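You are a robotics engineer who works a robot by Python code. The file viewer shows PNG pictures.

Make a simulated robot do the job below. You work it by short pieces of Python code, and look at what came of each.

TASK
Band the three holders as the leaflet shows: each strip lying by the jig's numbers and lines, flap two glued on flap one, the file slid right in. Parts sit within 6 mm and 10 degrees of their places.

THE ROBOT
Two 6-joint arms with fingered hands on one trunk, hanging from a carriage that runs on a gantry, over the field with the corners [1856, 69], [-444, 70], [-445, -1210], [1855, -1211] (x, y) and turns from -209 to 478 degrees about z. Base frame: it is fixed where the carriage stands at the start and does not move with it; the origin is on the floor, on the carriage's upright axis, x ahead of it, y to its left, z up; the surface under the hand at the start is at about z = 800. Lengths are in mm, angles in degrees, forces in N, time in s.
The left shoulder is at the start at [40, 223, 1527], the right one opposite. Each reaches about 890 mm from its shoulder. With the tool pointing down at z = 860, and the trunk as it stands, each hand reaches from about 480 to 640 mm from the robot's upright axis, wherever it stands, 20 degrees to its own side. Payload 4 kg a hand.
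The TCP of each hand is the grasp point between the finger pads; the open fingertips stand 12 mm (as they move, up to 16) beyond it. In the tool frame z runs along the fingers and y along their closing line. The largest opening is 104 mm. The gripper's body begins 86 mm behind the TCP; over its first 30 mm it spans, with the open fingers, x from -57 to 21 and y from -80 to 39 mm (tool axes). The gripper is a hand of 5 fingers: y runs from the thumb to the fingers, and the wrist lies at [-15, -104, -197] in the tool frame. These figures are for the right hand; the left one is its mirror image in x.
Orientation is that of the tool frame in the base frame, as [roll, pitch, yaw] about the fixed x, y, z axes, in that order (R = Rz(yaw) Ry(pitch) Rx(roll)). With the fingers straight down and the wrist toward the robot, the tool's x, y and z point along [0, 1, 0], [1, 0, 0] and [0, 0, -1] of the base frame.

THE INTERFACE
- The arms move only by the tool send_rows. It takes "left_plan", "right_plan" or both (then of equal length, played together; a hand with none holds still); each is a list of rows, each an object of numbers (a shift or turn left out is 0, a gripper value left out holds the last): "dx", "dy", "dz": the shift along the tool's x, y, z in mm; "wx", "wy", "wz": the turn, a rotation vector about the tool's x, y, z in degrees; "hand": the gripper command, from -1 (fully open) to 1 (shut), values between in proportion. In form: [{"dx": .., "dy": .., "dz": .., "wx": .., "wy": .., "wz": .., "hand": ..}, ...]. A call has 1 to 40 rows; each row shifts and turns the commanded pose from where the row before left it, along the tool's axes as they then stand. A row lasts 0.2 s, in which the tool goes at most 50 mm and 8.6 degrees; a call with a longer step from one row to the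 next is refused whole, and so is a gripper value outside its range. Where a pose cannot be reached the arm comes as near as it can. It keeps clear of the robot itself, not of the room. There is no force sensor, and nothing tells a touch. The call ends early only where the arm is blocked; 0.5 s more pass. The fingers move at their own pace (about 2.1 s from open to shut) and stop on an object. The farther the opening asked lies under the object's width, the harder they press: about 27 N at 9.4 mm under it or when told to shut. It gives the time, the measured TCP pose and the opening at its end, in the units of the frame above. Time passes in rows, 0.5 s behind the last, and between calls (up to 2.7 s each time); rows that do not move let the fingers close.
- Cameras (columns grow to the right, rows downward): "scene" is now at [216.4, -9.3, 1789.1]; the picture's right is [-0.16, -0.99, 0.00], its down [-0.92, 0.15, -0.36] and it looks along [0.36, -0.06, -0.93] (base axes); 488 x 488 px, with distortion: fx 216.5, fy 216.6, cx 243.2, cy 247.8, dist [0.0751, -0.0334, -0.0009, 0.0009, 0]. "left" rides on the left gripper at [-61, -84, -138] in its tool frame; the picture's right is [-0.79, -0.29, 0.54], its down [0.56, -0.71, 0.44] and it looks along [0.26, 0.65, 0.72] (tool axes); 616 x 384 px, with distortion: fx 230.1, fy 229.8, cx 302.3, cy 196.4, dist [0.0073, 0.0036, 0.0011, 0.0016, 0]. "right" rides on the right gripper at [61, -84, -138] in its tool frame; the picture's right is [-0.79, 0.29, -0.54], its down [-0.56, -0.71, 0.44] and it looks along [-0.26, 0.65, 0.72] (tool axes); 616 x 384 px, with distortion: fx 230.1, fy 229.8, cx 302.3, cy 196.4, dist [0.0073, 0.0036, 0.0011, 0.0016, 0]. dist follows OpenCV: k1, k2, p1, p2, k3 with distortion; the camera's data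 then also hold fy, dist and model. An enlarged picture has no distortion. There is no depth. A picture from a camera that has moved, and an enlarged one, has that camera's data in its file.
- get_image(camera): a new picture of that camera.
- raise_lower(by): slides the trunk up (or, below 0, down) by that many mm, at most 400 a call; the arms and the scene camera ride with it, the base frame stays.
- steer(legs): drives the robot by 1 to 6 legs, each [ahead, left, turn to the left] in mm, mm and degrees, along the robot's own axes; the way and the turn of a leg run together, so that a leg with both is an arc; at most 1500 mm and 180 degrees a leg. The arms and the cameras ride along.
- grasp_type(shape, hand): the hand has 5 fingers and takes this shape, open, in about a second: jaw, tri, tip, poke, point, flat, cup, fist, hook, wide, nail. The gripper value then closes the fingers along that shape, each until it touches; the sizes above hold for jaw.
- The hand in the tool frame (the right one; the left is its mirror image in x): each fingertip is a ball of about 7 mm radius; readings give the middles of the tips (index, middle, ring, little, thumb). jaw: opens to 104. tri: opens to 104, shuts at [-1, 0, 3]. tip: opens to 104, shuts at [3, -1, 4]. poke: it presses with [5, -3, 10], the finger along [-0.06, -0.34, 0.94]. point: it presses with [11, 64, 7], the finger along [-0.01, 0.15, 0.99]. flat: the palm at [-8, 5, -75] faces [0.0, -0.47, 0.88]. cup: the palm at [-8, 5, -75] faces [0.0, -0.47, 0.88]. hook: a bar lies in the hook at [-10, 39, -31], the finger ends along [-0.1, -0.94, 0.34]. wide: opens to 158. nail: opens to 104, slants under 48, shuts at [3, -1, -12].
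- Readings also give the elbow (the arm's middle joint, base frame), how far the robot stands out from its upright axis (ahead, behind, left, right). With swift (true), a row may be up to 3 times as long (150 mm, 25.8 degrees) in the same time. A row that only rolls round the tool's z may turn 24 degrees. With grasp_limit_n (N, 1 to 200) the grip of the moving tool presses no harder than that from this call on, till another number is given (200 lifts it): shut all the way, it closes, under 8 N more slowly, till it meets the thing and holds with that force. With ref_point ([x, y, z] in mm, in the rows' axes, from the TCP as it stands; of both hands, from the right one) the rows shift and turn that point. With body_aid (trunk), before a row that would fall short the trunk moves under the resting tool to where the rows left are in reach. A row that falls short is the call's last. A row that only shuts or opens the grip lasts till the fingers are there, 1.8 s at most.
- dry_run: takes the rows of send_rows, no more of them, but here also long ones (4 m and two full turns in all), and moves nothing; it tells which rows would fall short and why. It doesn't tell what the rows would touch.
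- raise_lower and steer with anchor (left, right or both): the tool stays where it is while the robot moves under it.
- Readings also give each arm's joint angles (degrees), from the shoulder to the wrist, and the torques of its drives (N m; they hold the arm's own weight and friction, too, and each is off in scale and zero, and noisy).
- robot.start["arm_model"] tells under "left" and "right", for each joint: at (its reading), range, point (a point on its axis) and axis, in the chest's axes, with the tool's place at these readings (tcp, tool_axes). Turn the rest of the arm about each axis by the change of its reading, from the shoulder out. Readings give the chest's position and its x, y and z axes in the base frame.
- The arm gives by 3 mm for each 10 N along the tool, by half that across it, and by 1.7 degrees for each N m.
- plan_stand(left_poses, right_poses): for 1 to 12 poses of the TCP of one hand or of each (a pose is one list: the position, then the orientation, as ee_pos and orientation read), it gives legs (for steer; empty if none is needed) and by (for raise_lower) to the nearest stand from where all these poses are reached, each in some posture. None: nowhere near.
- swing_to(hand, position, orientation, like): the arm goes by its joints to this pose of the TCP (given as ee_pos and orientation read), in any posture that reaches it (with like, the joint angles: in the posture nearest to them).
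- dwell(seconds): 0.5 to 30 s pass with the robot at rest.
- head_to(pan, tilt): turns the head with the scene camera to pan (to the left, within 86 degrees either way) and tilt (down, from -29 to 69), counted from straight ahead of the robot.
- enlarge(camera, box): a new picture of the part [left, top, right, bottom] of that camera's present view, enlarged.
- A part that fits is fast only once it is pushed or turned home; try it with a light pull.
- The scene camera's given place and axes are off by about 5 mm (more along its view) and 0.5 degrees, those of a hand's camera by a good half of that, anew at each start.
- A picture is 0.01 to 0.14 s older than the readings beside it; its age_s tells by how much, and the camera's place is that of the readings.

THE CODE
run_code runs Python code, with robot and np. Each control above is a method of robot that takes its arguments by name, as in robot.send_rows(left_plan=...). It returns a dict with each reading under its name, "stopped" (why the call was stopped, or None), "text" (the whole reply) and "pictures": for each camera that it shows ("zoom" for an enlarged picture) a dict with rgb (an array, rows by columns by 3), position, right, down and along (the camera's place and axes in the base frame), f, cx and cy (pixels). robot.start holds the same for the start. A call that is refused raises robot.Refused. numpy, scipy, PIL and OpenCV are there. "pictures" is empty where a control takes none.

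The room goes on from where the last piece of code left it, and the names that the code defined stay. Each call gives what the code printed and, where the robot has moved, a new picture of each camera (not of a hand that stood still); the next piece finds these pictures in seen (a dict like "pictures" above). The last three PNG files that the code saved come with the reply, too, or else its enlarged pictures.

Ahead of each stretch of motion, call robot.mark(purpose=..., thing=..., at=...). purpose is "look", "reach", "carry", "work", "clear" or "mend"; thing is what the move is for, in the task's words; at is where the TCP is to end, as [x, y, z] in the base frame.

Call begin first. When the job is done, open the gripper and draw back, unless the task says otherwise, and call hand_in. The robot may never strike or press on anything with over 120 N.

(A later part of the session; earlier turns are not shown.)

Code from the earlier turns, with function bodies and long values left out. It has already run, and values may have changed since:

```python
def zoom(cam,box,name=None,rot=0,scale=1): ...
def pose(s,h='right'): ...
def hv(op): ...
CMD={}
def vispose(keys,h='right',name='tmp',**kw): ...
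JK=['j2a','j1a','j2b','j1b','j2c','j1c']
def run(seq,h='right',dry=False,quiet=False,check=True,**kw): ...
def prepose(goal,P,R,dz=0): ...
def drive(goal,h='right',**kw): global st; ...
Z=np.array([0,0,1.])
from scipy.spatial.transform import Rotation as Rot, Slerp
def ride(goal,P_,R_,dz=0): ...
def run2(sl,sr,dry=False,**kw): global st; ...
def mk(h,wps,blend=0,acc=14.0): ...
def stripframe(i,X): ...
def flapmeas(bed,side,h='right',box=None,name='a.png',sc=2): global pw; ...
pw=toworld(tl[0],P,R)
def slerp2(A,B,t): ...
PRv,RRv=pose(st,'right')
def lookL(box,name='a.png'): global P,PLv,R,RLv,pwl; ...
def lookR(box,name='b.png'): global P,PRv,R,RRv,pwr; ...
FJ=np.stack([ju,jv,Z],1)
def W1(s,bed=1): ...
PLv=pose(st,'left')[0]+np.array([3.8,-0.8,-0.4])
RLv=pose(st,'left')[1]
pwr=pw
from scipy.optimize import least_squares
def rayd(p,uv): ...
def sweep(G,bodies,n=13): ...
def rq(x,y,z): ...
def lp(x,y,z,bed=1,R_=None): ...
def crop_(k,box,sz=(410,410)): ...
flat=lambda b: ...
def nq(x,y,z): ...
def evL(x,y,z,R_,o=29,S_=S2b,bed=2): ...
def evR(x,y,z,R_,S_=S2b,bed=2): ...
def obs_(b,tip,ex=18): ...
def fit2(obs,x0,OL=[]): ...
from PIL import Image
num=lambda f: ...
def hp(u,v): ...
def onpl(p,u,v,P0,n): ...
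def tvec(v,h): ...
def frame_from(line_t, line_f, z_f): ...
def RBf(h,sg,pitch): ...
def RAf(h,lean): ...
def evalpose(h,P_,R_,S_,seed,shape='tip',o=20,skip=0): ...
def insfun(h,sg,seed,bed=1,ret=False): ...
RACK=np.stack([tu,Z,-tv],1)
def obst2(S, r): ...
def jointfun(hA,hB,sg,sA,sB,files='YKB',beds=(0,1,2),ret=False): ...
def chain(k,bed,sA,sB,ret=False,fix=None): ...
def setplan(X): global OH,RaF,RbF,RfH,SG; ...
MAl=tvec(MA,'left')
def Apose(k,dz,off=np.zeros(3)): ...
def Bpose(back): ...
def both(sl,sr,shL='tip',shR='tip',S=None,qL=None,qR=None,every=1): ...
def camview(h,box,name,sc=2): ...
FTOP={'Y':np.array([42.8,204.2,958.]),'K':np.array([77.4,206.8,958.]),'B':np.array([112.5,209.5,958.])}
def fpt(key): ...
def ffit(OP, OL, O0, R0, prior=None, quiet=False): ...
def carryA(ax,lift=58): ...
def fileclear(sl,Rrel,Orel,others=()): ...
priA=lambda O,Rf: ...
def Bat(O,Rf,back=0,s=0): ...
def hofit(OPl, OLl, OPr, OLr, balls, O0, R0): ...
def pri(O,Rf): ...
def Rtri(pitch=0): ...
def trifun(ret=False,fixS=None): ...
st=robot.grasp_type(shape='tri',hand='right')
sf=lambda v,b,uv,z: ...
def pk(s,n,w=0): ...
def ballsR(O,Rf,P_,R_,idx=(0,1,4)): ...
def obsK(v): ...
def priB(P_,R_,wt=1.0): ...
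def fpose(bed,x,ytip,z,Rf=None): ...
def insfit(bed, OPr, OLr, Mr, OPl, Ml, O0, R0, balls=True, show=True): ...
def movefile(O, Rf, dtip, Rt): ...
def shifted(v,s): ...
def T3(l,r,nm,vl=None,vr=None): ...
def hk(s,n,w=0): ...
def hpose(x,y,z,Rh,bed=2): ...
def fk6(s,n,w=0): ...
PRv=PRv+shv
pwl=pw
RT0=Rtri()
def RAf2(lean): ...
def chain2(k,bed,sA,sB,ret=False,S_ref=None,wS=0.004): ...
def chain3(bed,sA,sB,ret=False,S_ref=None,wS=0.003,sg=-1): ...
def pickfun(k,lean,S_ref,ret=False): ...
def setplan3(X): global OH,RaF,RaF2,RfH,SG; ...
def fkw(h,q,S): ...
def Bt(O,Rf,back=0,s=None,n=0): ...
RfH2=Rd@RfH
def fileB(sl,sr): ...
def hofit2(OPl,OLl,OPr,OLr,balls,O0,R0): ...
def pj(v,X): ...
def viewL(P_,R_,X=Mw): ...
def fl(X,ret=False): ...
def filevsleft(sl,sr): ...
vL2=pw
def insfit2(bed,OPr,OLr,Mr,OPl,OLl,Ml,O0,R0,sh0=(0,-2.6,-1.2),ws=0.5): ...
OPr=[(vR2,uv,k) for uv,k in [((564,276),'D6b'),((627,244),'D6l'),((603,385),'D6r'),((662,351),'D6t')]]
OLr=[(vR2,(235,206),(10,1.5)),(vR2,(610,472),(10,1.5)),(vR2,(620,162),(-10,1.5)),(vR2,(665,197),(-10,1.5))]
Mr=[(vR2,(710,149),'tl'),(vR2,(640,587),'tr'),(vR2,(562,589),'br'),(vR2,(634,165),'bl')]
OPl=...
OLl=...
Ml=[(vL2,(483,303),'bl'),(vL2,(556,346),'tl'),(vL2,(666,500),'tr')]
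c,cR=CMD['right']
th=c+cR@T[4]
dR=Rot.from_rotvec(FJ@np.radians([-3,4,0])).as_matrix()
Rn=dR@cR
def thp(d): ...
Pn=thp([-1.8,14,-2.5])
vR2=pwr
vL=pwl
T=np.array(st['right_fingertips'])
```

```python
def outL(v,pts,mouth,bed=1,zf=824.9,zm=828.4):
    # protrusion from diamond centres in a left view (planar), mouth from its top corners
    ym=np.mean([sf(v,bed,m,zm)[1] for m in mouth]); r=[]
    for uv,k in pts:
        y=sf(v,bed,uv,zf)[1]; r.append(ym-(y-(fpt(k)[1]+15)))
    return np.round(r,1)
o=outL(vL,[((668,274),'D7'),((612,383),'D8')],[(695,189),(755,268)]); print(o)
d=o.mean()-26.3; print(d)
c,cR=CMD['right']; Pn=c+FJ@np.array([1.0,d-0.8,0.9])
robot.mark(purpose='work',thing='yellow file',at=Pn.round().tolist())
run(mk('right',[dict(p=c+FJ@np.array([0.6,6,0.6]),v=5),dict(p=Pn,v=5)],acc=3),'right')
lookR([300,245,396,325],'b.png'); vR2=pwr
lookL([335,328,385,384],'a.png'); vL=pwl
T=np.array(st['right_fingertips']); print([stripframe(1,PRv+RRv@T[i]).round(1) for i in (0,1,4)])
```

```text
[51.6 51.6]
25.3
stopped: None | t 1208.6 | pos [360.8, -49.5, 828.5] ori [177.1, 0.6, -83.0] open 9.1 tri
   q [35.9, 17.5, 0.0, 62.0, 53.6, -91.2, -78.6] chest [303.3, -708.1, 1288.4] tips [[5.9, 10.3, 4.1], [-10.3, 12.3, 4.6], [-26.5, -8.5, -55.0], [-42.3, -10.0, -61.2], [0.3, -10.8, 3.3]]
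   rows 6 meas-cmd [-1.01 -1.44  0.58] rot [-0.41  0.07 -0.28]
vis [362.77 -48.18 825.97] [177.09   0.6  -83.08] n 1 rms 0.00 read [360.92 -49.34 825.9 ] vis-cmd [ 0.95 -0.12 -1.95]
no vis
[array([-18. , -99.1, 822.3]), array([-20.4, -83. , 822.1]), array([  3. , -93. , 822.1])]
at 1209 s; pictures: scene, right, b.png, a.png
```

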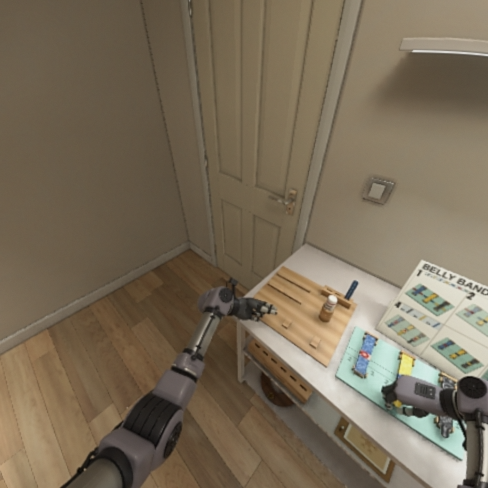

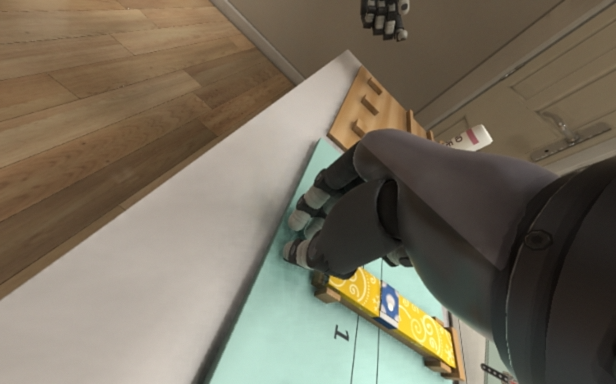

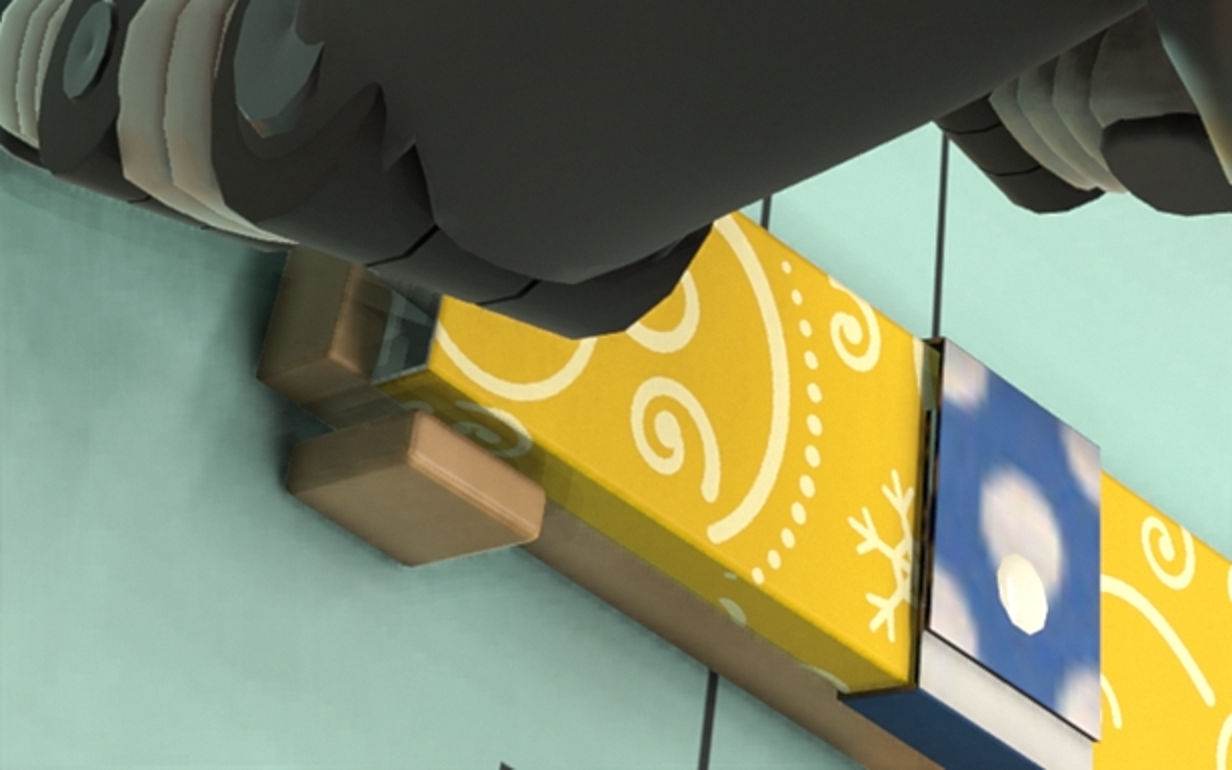

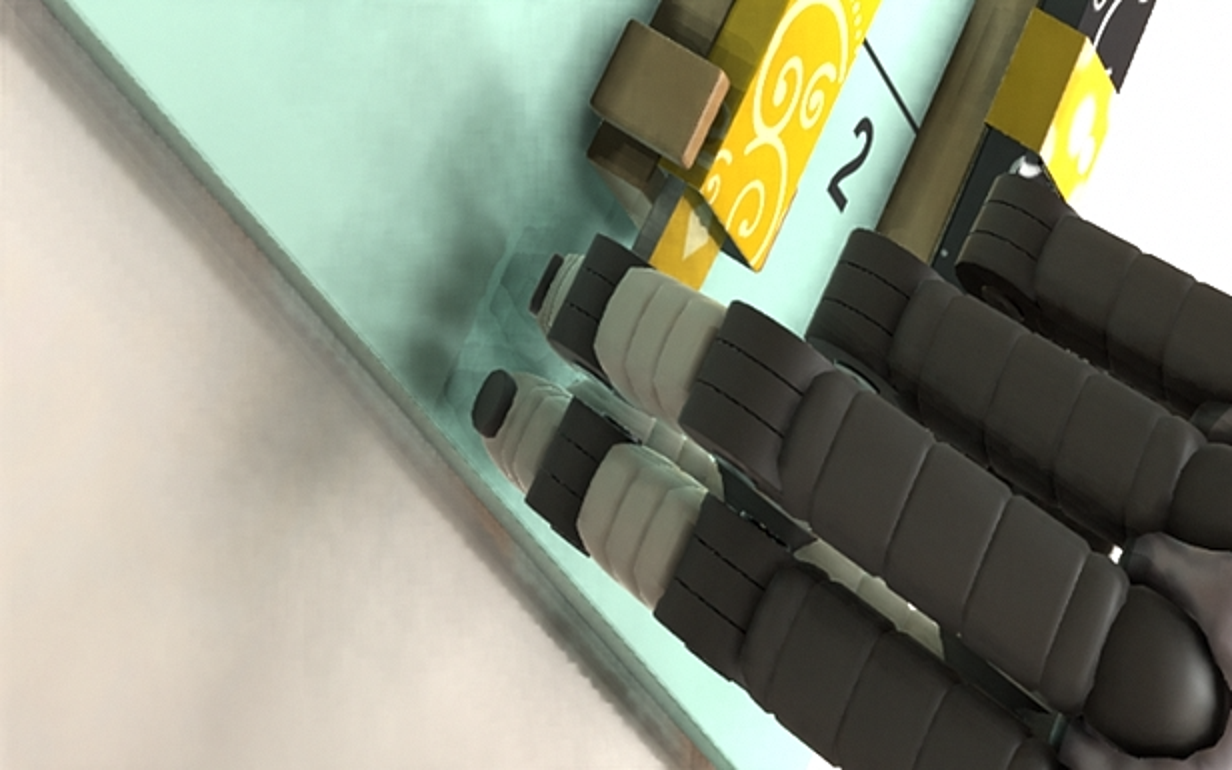

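```python
SPB=np.array([258.,-505,95,1288]); LEANB=29
RaB=RACK@RAf('left',LEANB)[0]; Pp,Rp=prepose(SPB,FTOP['B']+Z*45-RaB@MAl,RaB)
pickfun('B',LEANB,SPB,True)(SPB[None])
c,cR=CMD['right']
RwR=slerp2(cR,RfH2@RT0,0.3); PwR=np.array([290.,-105,960])
sr=mk('right',[dict(p=c+FJ@np.array([0,-14,1]),g=hv(12),v=10,b=7),dict(p=c+FJ@np.array([-5,-30,55]),R=slerp2(cR,RwR,0.2),g=hv(24),v=25,b=25),dict(p=PwR,R=RwR,g=hv(34),v=32,w=6)],acc=9)
sl=mk('left',[dict(p=Pp,R=Rp,g=hv(22),v=25,w=5.5)],acc=9)
print(len(sl),len(sr))
A,B=both(sl,sr,'tip','tri',every=2)
print(sweep(SPB,[A,B]))
print(ride(SPB,PwR,RwR)[0])
```

```text
[[ 47. -13.  58.   1. -68.  33.  14.  70.]
 [ 50. -13.  64.   0. -77.  34.  15. 107.]
 [ 53. -14.  66.  -0. -82.  35.  16. 109.]]
14 10
0 cl 353.8 q 13 16 [ 41.  -0.  57.  51. -68.  61.] [ 34.  18.  65.  54. -92. -78.] ob 68.0 3.0
2 cl 351.9 q 15 14 [ 43.  -2.  59.  43. -70.  59.] [ 31.  19.  74.  55. -94. -74.] ob 86.0 24.0
4 cl 335.7 q 17 10 [ 44.  -4.  61.  34. -73.  55.] [ 28.  19.  86.  57. -98. -72.] ob 107.0 66.0
6 cl 302.1 q 18 6 [ 46.  -6.  62.  25. -75.  51.] [  27.   15.   97.   53. -102.  -75.] ob 125.0 106.0
8 cl 284.4 q 19 3 [ 48.  -8.  63.  17. -76.  46.] [  27.   12.  102.   50. -105.  -78.] ob 146.0 133.0
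10 cl 284.6 q 19 3 [ 49. -11.  63.   8. -76.  40.] [  28.   11.  103.   50. -105.  -79.] ob 160.0 136.0
12 cl 281.5 q 15 3 [ 50. -13.  63.   1. -76.  35.] [  28.   11.  103.   50. -105.  -79.] ob 172.0 136.0
13 cl 278.5 q 14 3 [ 50. -13.  63.   0. -76.  34.] [  28.   11.  103.   50. -105.  -79.] ob 174.0 136.0
[[174 174 151 129 109  93  79  69  64  46  34  32  34]
 [136 131 124 120 115 107 101  99  93  90  89  92  93]]
[435.37  70.96 960.  ]
at 1209 s; pictures: none, as the robot has not moved
```

```python
PwR=np.array([285.,-82,942])
sr=mk('right',[dict(p=c+FJ@np.array([0,-14,1]),g=hv(12),v=10,b=7),dict(p=c+FJ@np.array([-8,-24,50]),R=slerp2(cR,RwR,0.2),g=hv(24),v=22,b=25),dict(p=PwR,R=RwR,g=hv(34),v=24,w=5)],acc=9)
A,B=both(sl,sr,'tip','tri',every=4); sw=sweep(SPB,[A,B]); print(sw)
assert sw.min()>25
robot.mark(purpose='clear',thing='yellow file',at=PwR.round().tolist())
run2(sl,sr)
lookR([250,150,616,384],'b.png')
v3=zoom('scene',[340,315,470,445]); Image.fromarray(np.array(v3['rgb'])).resize((976,976),Image.BICUBIC).save('c.png')
```

```text
0 cl 353.8 q 13 16 [ 41.  -0.  57.  51. -68.  61.] [ 34.  18.  65.  54. -92. -78.] ob 68.0 3.0
4 cl 330.6 q 17 11 [ 44.  -4.  61.  34. -73.  55.] [ 29.  18.  84.  55. -97. -74.] ob 107.0 61.0
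8 cl 278.6 q 19 6 [ 48.  -8.  63.  17. -76.  46.] [  30.   11.   94.   49. -102.  -82.] ob 146.0 107.0
12 cl 282.2 q 15 6 [ 50. -13.  63.   1. -76.  35.] [  30.   10.   95.   48. -102.  -83.] ob 172.0 110.0
13 cl 283.1 q 14 6 [ 50. -13.  63.   0. -76.  34.] [  30.   10.   95.   48. -102.  -83.] ob 174.0 110.0
[[174 174 151 129 109  93  79  69  64  46  34  32  34]
 [110 107 101  97  87  80  76  75  70  69  72  80  76]]
left [-65.3, -76.5, 1002.0] meas-cmd [-0.4  0.2  0.1] open 22.2 tq [21.21, -3.33, -0.15, 7.96, -0.67, 0.78, 0.04]
right [282.7, -81.6, 942.3] meas-cmd [-2.3  0.4  0.3] open 35.2 tq [13.99, 2.43, 0.2, 5.39, -0.06, 0.38, 0.19]
vis [285.39 -80.84 941.18] [-179.02   21.28  -64.28] n 3 rms 0.03 read [282.11 -80.5  941.51] vis-cmd [ 0.39  1.16 -0.82]
at 1212 s; pictures: scene, right, left, b.png, c.png
```

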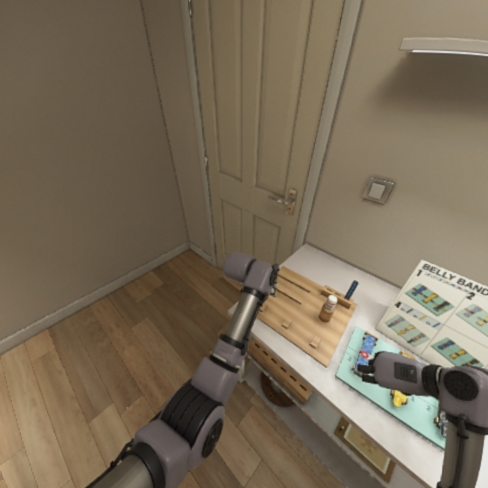

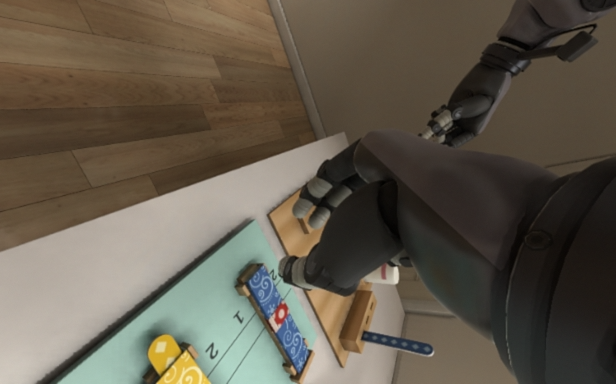

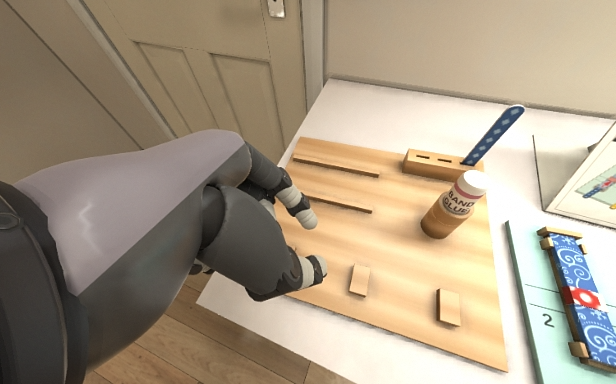

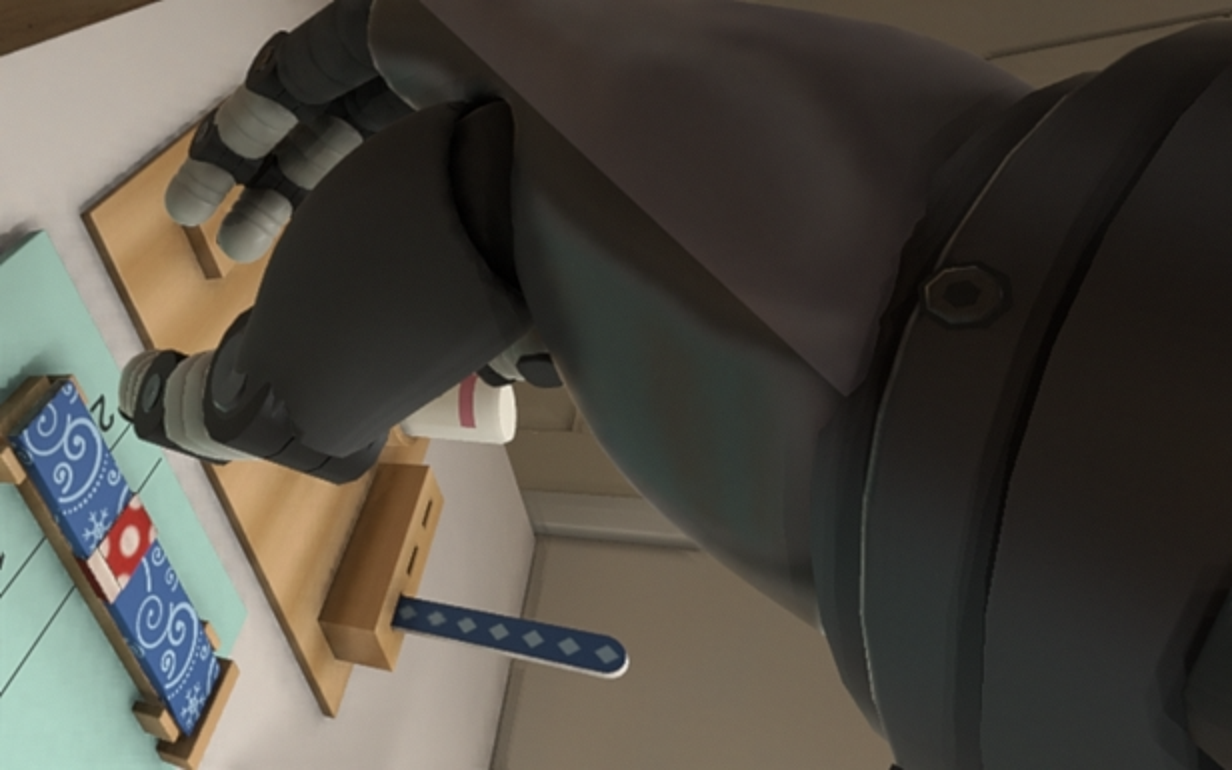

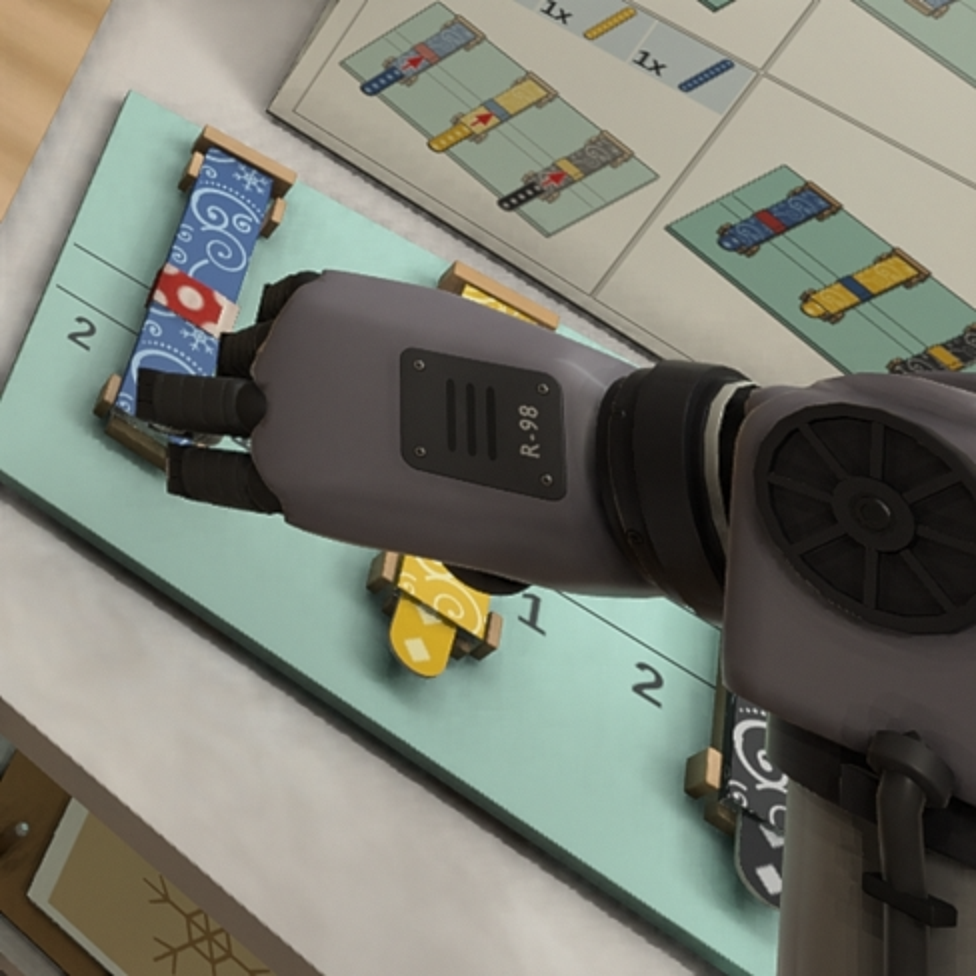

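```python
lookR([355,320,441,365],'b.png'); vB1=pwr
lookL([450,98,540,172],'a.png'); vB2=pwl
P,R=PRv,RRv; flapmeas(1,-1,h='right',box=[130,324,226,384],name='c.png',sc=2); vY=pw
```

```text
vis [285.39 -80.84 941.18] [-179.02   21.28  -64.28] n 3 rms 0.03 read [282.11 -80.5  941.51] vis-cmd [ 0.39  1.16 -0.82]
vis [ -62.86  -74.63 1003.19] [-171.08   27.89 -136.58] n 1 rms 0.00 read [ -65.41  -75.83 1000.96] vis-cmd [2.07 2.1  1.26]
at 1212 s; pictures: b.png, a.png, c.png
```

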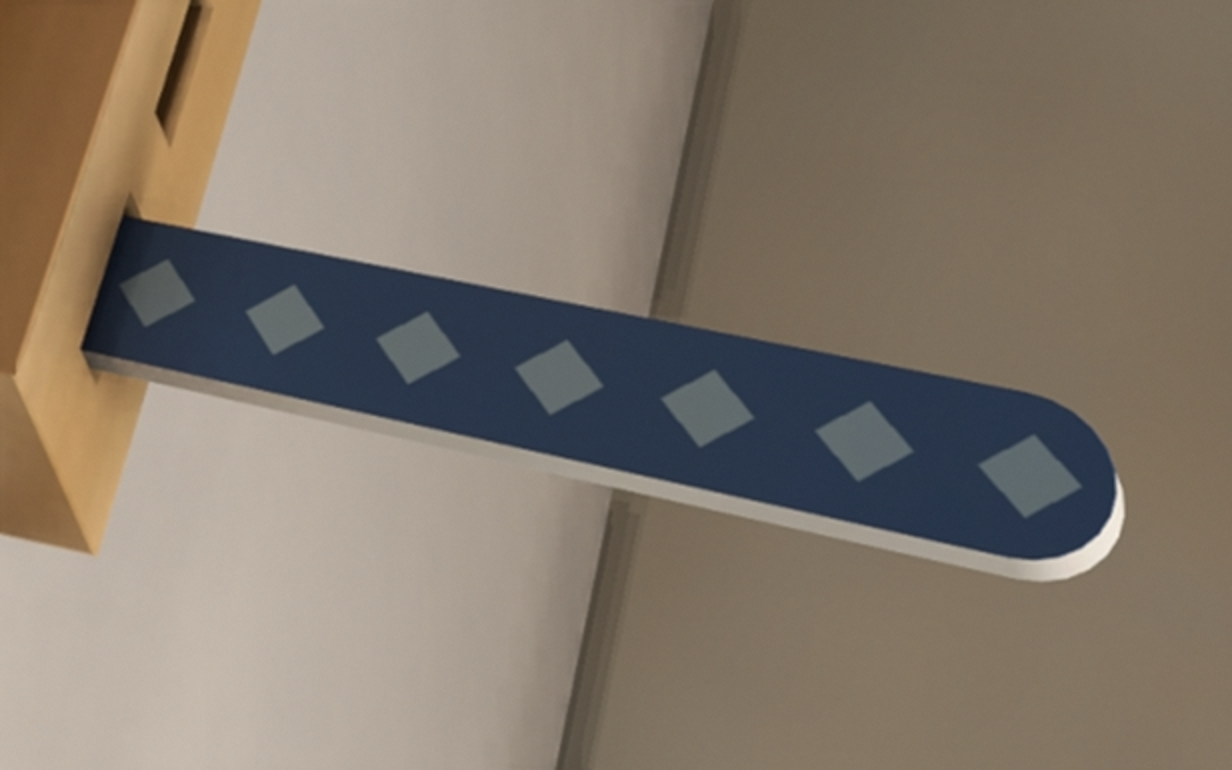

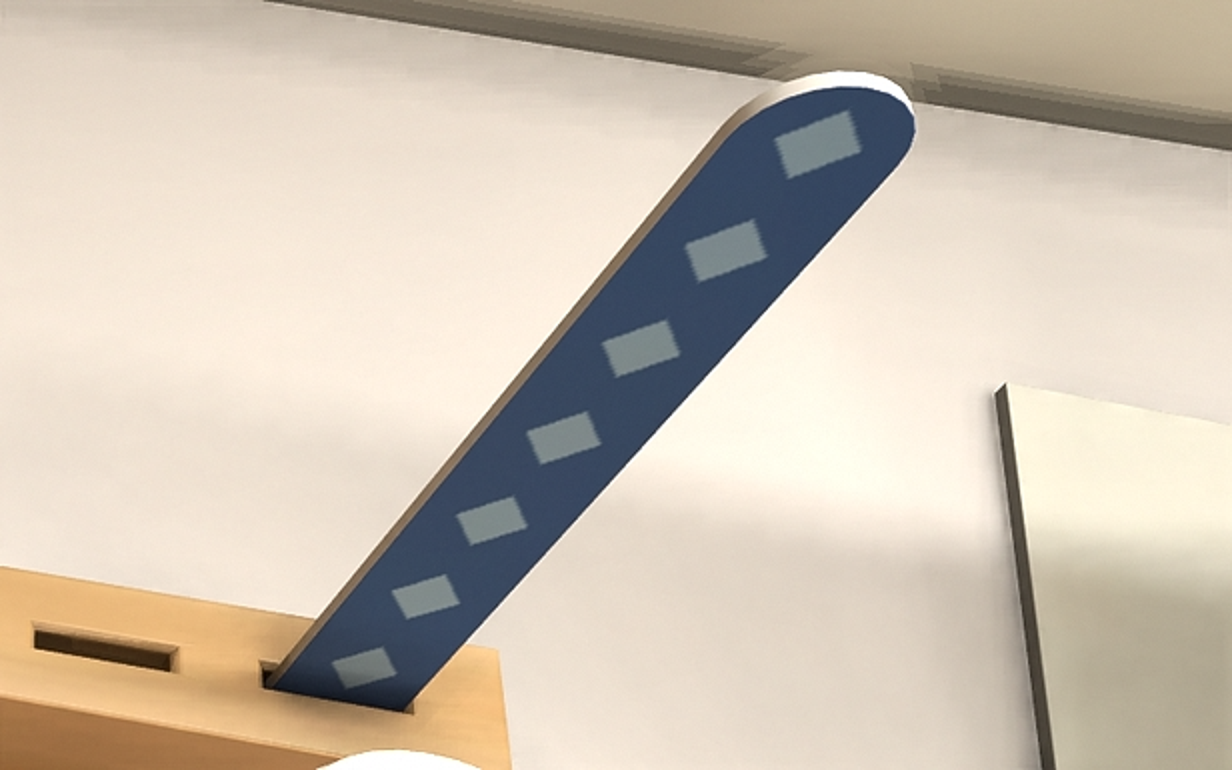

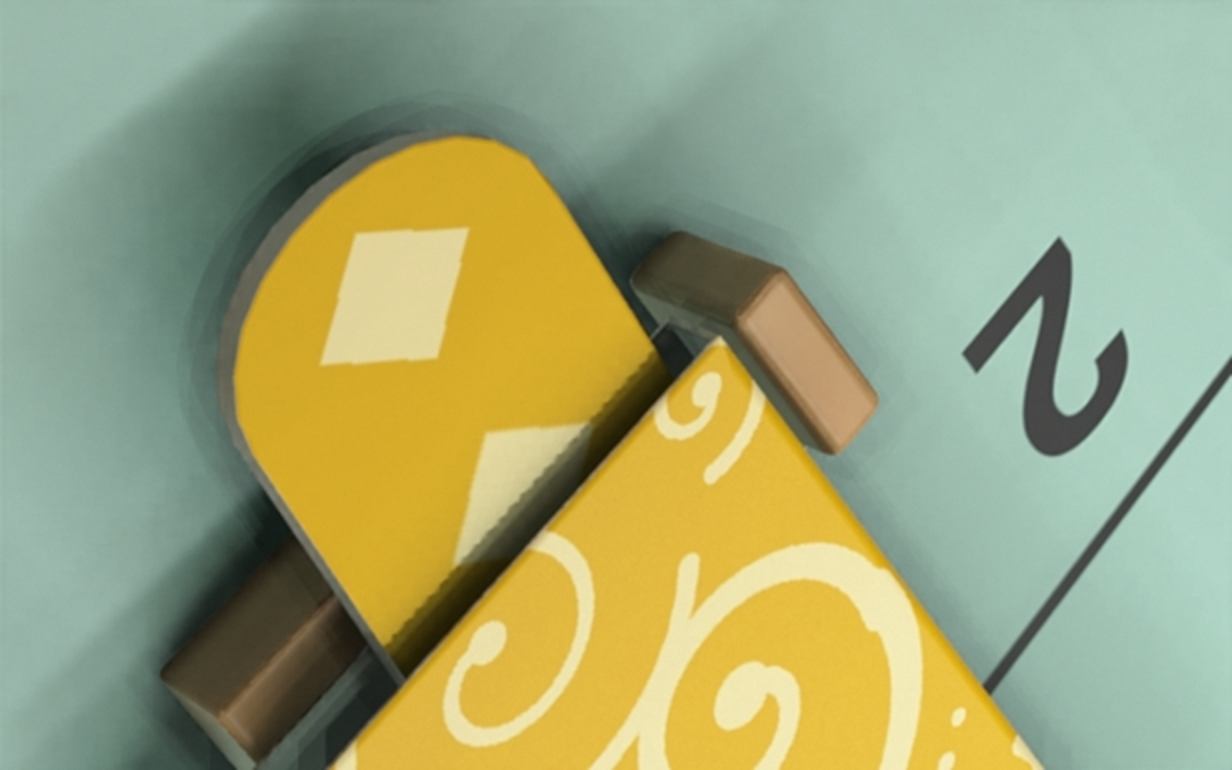

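```python
OP=[(vB1,uv,k) for uv,k in [((1031,476),'D1'),((865,441),'D2'),((708,408),'D3'),((559,377),'D4'),((418,348),'D5'),((285,319),'D6'),((158,293),'D7'),((1033,434),'D1l'),((1027,518),'D1r'),((168,260),'D7l'),((147,327),'D7r')]]
OL=[(vB1,(1000,387),(-10,1.5)),(vB1,(200,231),(-10,1.5)),(vB1,(980,551),(10,1.5)),(vB1,(100,353),(10,1.5))]
OP2=[(vB2,uv,k) for uv,k in [((818,144),'D1'),((726,250),'D2'),((641,348),'D3'),((564,437),'D4'),((492,520),'D5'),((426,596),'D6'),((364,668),'D7'),((775,138),'D1l'),((862,152),'D1r')]]
OL2=[(vB2,(905,162),(10,1.5)),(vB2,(410,703),(10,1.5)),(vB2,(720,143),(-10,1.5)),(vB2,(280,678),(-10,1.5))]
O0=FTOP['B']-RACK[:,1]*135
for a,b in ((OP,OL),(OP2,OL2),(OP+OP2,OL+OL2)):
    OB,RBf=ffit(a,b,O0,RACK); print('top',OB+RBf@[0,135,0])
print(RACK,RBf)
print('yellow out',outL(vY,[((394,296),'D9')],[(721,337),(332,767)],zf=825.4,zm=828.5))
```

```text
dO (file frame) [-1.3  1.9 -1.1] drot (w,a,n) [-0.8 -1.7 -1.4] rms 0.06 max 0.14
top [113.93 213.42 957.34]
dO (file frame) [-0.   3.1 -0.2] drot (w,a,n) [-0.3  0.2 -2.2] rms 0.06 max 0.21
top [116.98 211.69 958.51]
dO (file frame) [-0.2  3.2  0.3] drot (w,a,n) [-0.1 -1.1 -2. ] rms 0.23 max 0.55
top [116.52 210.65 958.6 ]
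[[ 1.    0.    0.07]
 [ 0.07  0.   -1.  ]
 [ 0.    1.   -0.  ]] [[ 1.    0.03  0.05]
 [ 0.05  0.   -1.  ]
 [-0.03  1.    0.  ]]
yellow out [26.5]
at 1212 s; pictures: none, as the robot has not moved
```

```python
robot.mark(purpose='reach',thing='blue file',at=[115,210,1002])
drive(SPB)
print(pose(st,'left'),st['left_fingertips'])
v1,_=camview('left',[270,190,390,310],'a.png')
```

```text
base [ 260.2 -503.7   95.1] None
(array([ 106.5,  213. , 1002.6]), array([[-0.8 , -0.36,  0.48],
       [-0.37,  0.93,  0.06],
       [-0.47, -0.13, -0.87]])) [[-6.9, 17.2, 3.7], [10.2, -3.8, -47.4], [25.7, -6.6, -54.9], [41.8, -9.0, -61.6], [0.4, -19.2, 2.9]]
at 1214 s; pictures: scene, right, left, a.png
```

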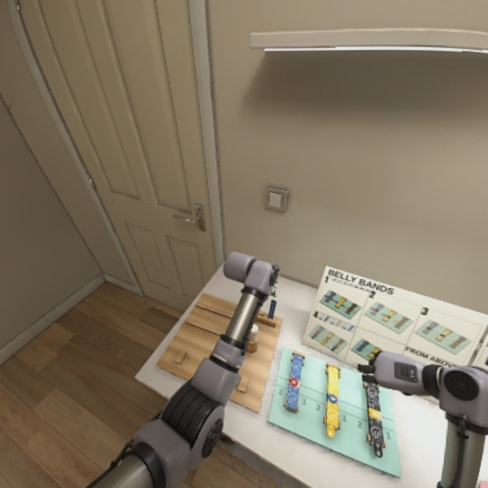

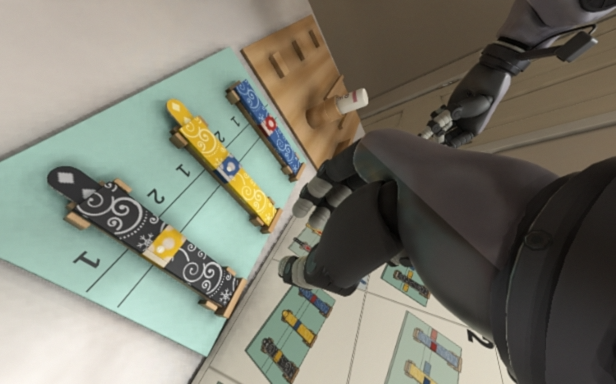

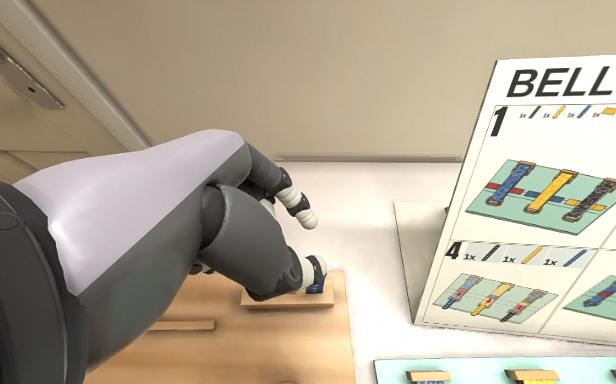

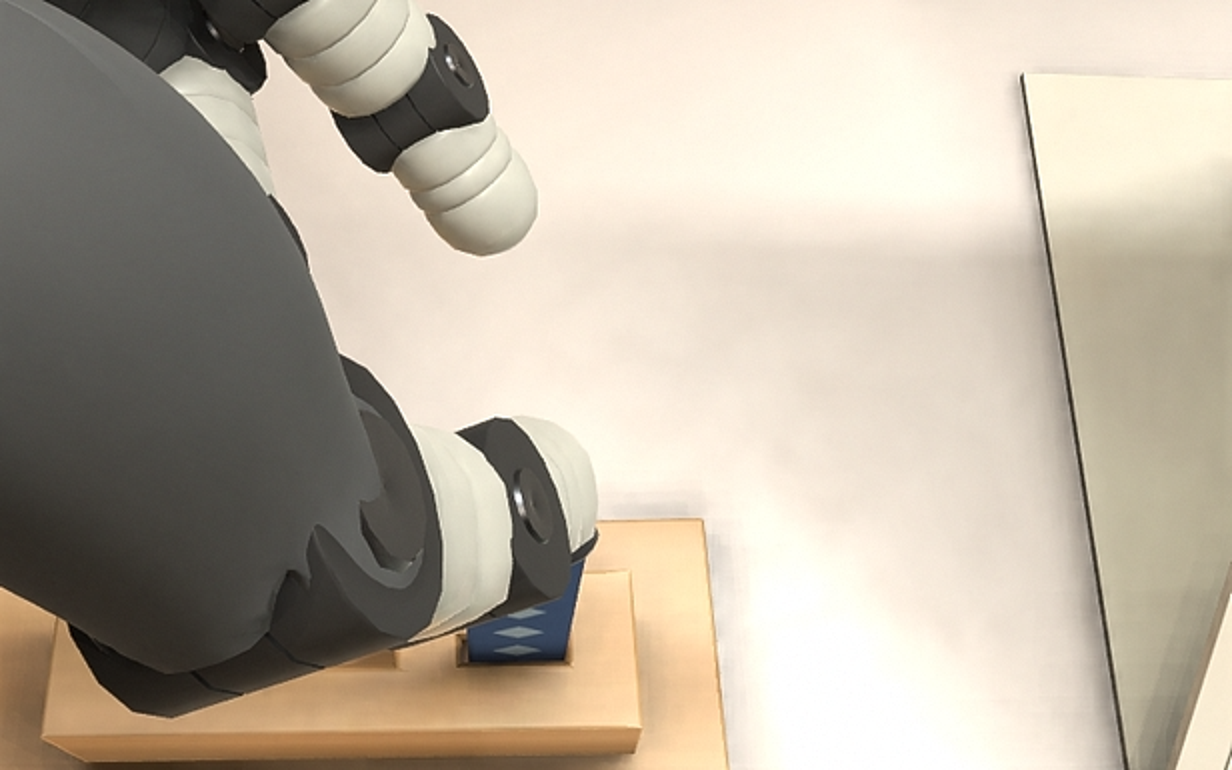

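```python
v1,_=camview('left',[295,270,345,302],'a.png')
print([pj(v1,OB+RBf@fpt(k)) for k in ('D7','D6','D5','D7l','D7r')])
try:
    PLv,RLv=vispose(JK,'left')
except Exception as e: print('no vis')
```

```text
[(560, 524), (568, 455), (577, 379), (467, 523), (653, 524)]
no vis
at 1214 s; pictures: a.png
```

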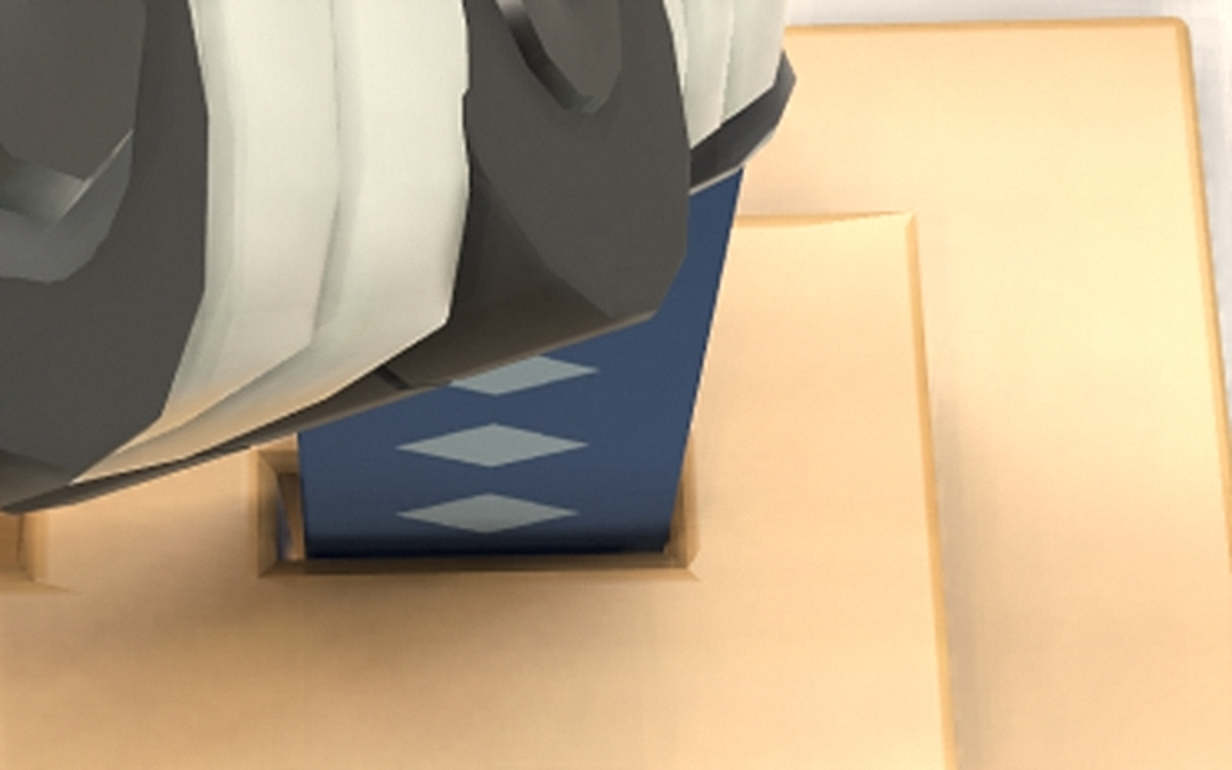

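```python
OBh=OB+np.array([-3.9,0.55,-0.3]); RaB=RBf@RAf('left',LEANB)[0]
def ApB(s): return OBh+RBf@np.array([0,s,0])-RaB@MAl
sl=mk('left',[dict(p=ApB(150),R=RaB,v=14,b=8),dict(p=ApB(123),R=RaB,v=9)],acc=6)
_=both(sl,[],'tip','tri',every=3)
robot.mark(purpose='reach',thing='blue file',at=ApB(123).round().tolist())
run(sl,'left')
v1,_=camview('left',[280,205,360,295],'a.png')
```

```text
0 cl 278.8 q 14 6 [ 50. -13.  63.  -0. -75.  34.] [  30.   10.   95.   48. -102.  -83.] ob 29.0 72.0
3 cl 262.3 q 13 6 [ 48. -14.  60.  -1. -72.  32.] [  30.   10.   95.   48. -102.  -83.] ob 1.0 72.0
6 cl 256.4 q 13 6 [ 47. -13.  58.  -1. -69.  32.] [  30.   10.   95.   48. -102.  -83.] ob -4.0 72.0
stopped: None | t 1216.2 | pos [107.9, 210.4, 949.1] ori [-171.5, 26.1, -156.3] open 22.2 tip
   q [47.3, -13.2, 0.0, 58.2, -0.7, -69.1, 32.3] chest [257.3, -502.6, 1288.2] tips [[-6.9, 17.2, 3.7], [10.2, -3.8, -47.4], [25.7, -6.6, -54.9], [41.8, -9.0, -61.6], [0.4, -19.2, 2.9]]
   rows 7 meas-cmd [ 0.14 -0.27  1.21] rot [-0.11 -0.34  0.  ]
at 1216 s; pictures: scene, left, a.png
```

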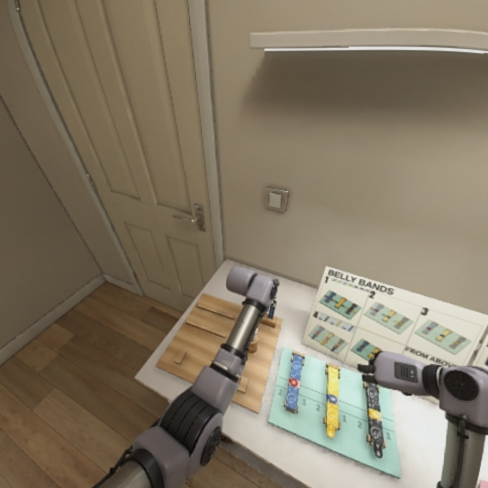

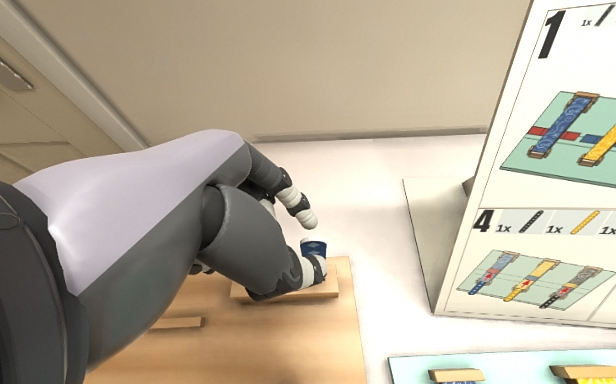

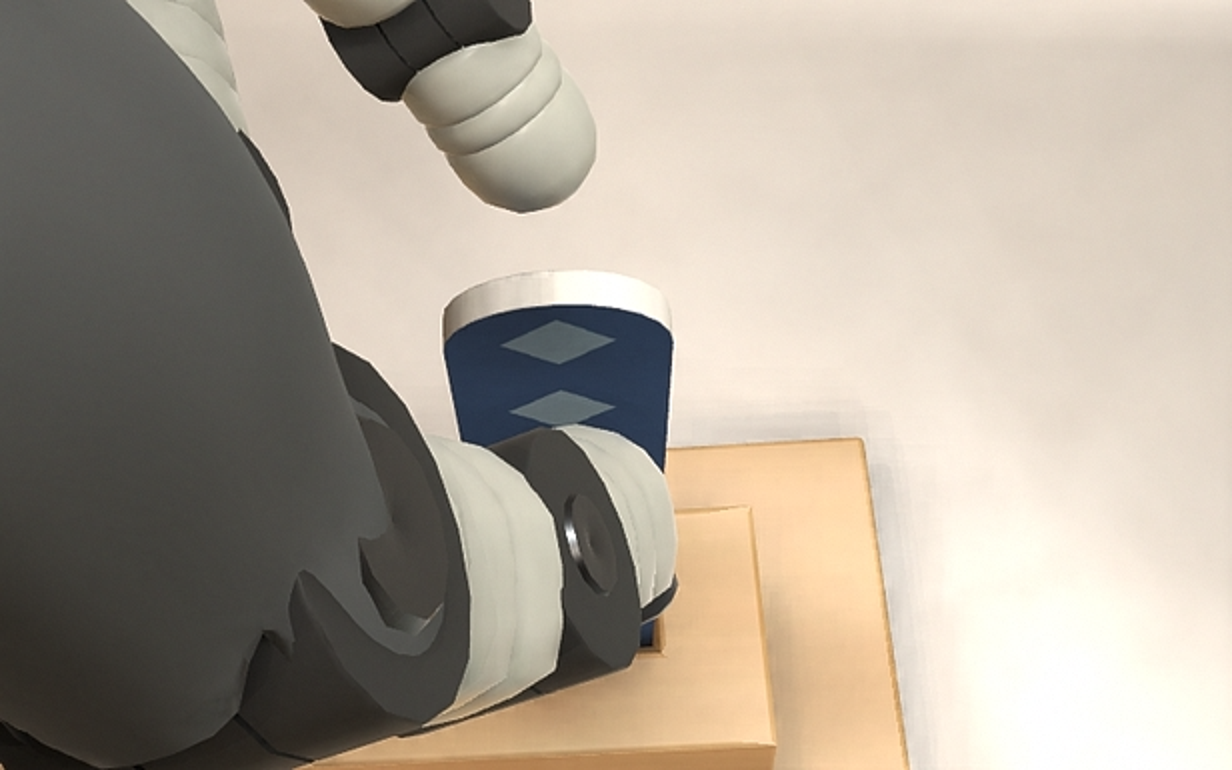

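```python
OP=[(v1,uv,k) for uv,k in [((499,344),'D1l'),((616,340),'D1r'),((557,319),'D1t'),((559,365),'D1b'),((509,412),'D2l'),((616,407),'D2r'),((561,390),'D2t')]]
OL=[(v1,(447,362),(-10,1.5)),(v1,(460,438),(-10,1.5)),(v1,(673,358),(10,1.5)),(v1,(665,468),(10,1.5)),(v1,(653,640),(10,1.5))]
pr=lambda O,Rf: list((O-OBh)*0.05)+list(np.degrees(Rot.from_matrix(Rf@RBf.T).as_rotvec())*0.2)
O8,R8=ffit(OP,OL,OBh,RBf,pr)
PL_,RL_=pose(st,'left'); print([(R8.T@(PL_+RL_@np.array(st['left_fingertips'][i])-O8)).round(1) for i in (0,4)])
print([pj(v1,PL_+RL_@np.array(st['left_fingertips'][i])) for i in (0,4)])
```

```text
dO (file frame) [-0.1 -2.3  1.4] drot (w,a,n) [-0.3  0.1 -0. ] rms 0.07 max 0.18
[array([ -1.8, 125.7, -18.7]), array([  2.1, 127.8,  18.2])]
[(530, 138), (592, 533)]
at 1216 s; pictures: none, as the robot has not moved
```

```python
c,cR=CMD['left']; p1=c-RBf[:,1]*3.2
robot.mark(purpose='reach',thing='blue file',at=p1.round().tolist())
run([(c-RBf[:,1]*2,cR,hv(16)),(p1,cR,hv(10)),(p1,cR,hv(4)),(p1,cR,1.0)],'left',grasp_limit_n=6)
v1,_=camview('left',[280,205,360,295],'a.png'); print(st['left_fingertips'])
```

```text
stopped: None | t 1218.3 | pos [107.8, 211.2, 945.5] ori [-171.5, 26.1, -156.2] open 0.9 tip
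   q [47.1, -13.1, 0.0, 57.8, -0.6, -68.6, 32.2] chest [257.3, -502.5, 1288.2] tips [[-6.0, 3.8, 3.1], [9.7, -4.0, -50.4], [25.9, -7.8, -59.6], [42.1, -10.6, -64.4], [0.8, -7.7, 1.9]]
   rows 4 meas-cmd [0.15 0.55 0.8 ] rot [-0.11 -0.34  0.1 ]
[[-6.0, 3.8, 3.1], [9.7, -4.0, -50.4], [25.9, -7.8, -59.6], [42.1, -10.6, -64.4], [0.8, -7.7, 1.9]]
at 1218 s; pictures: scene, left, a.png
```

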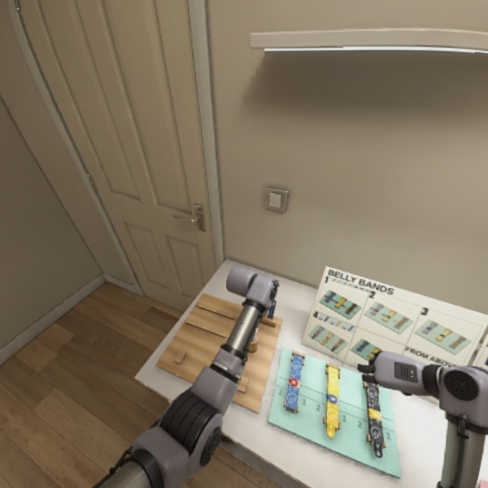

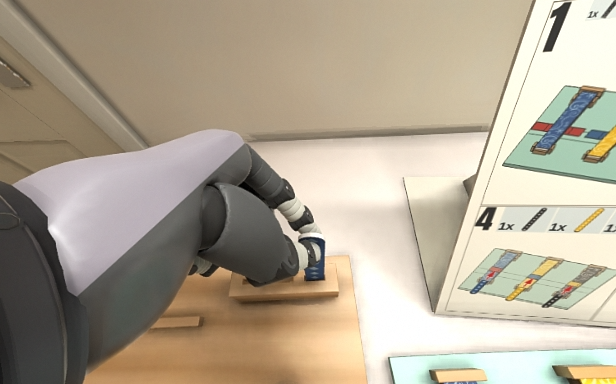

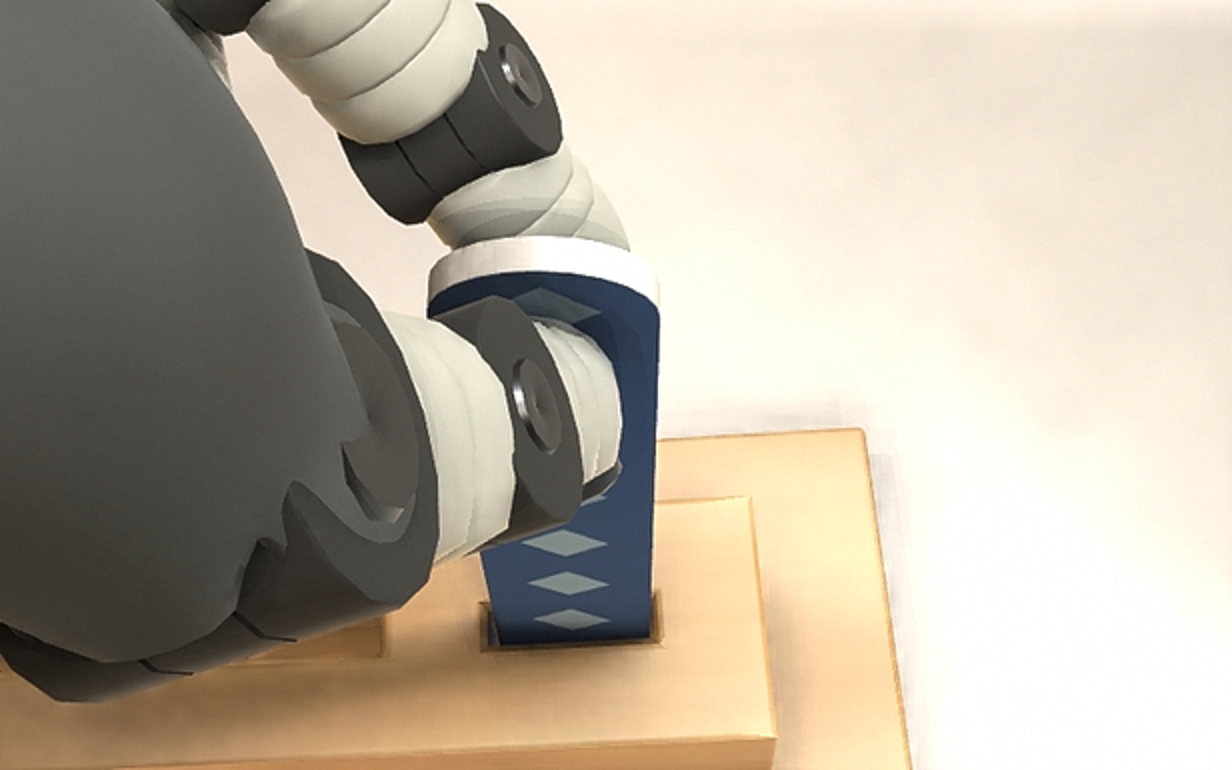

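```python
c,cR=CMD['left']; p1=c+RBf[:,1]*60
robot.mark(purpose='carry',thing='blue file',at=p1.round().tolist())
run(mk('left',[dict(p=p1,v=9)],acc=4),'left')
v1,_=camview('left',[285,220,349,300],'a.png'); print(st['left_fingertips'])
v3=zoom('scene',[250,270,300,330]); Image.fromarray(np.array(v3['rgb'])).resize((v3['rgb'].shape[1]*2,v3['rgb'].shape[0]*2),Image.BICUBIC).save('c.png')
```

```text
stopped: None | t 1220.6 | pos [109.9, 210.8, 1004.4] ori [-171.5, 26.1, -156.2] open 0.3 tip
   q [50.3, -14.0, 0.0, 62.8, -1.3, -76.7, 33.2] chest [257.3, -502.5, 1288.2] tips [[-6.0, 3.8, 3.1], [10.6, -3.0, -59.5], [27.4, -4.9, -64.2], [43.3, -6.8, -71.1], [0.2, -8.3, 3.4]]
   rows 9 meas-cmd [ 0.18 -0.12 -0.26] rot [-0.11 -0.34  0.1 ]
[[-6.0, 3.8, 3.1], [10.6, -3.0, -59.5], [27.4, -4.9, -64.2], [43.3, -6.8, -71.1], [0.2, -8.3, 3.4]]
at 1221 s; pictures: scene, left, a.png, c.png
```

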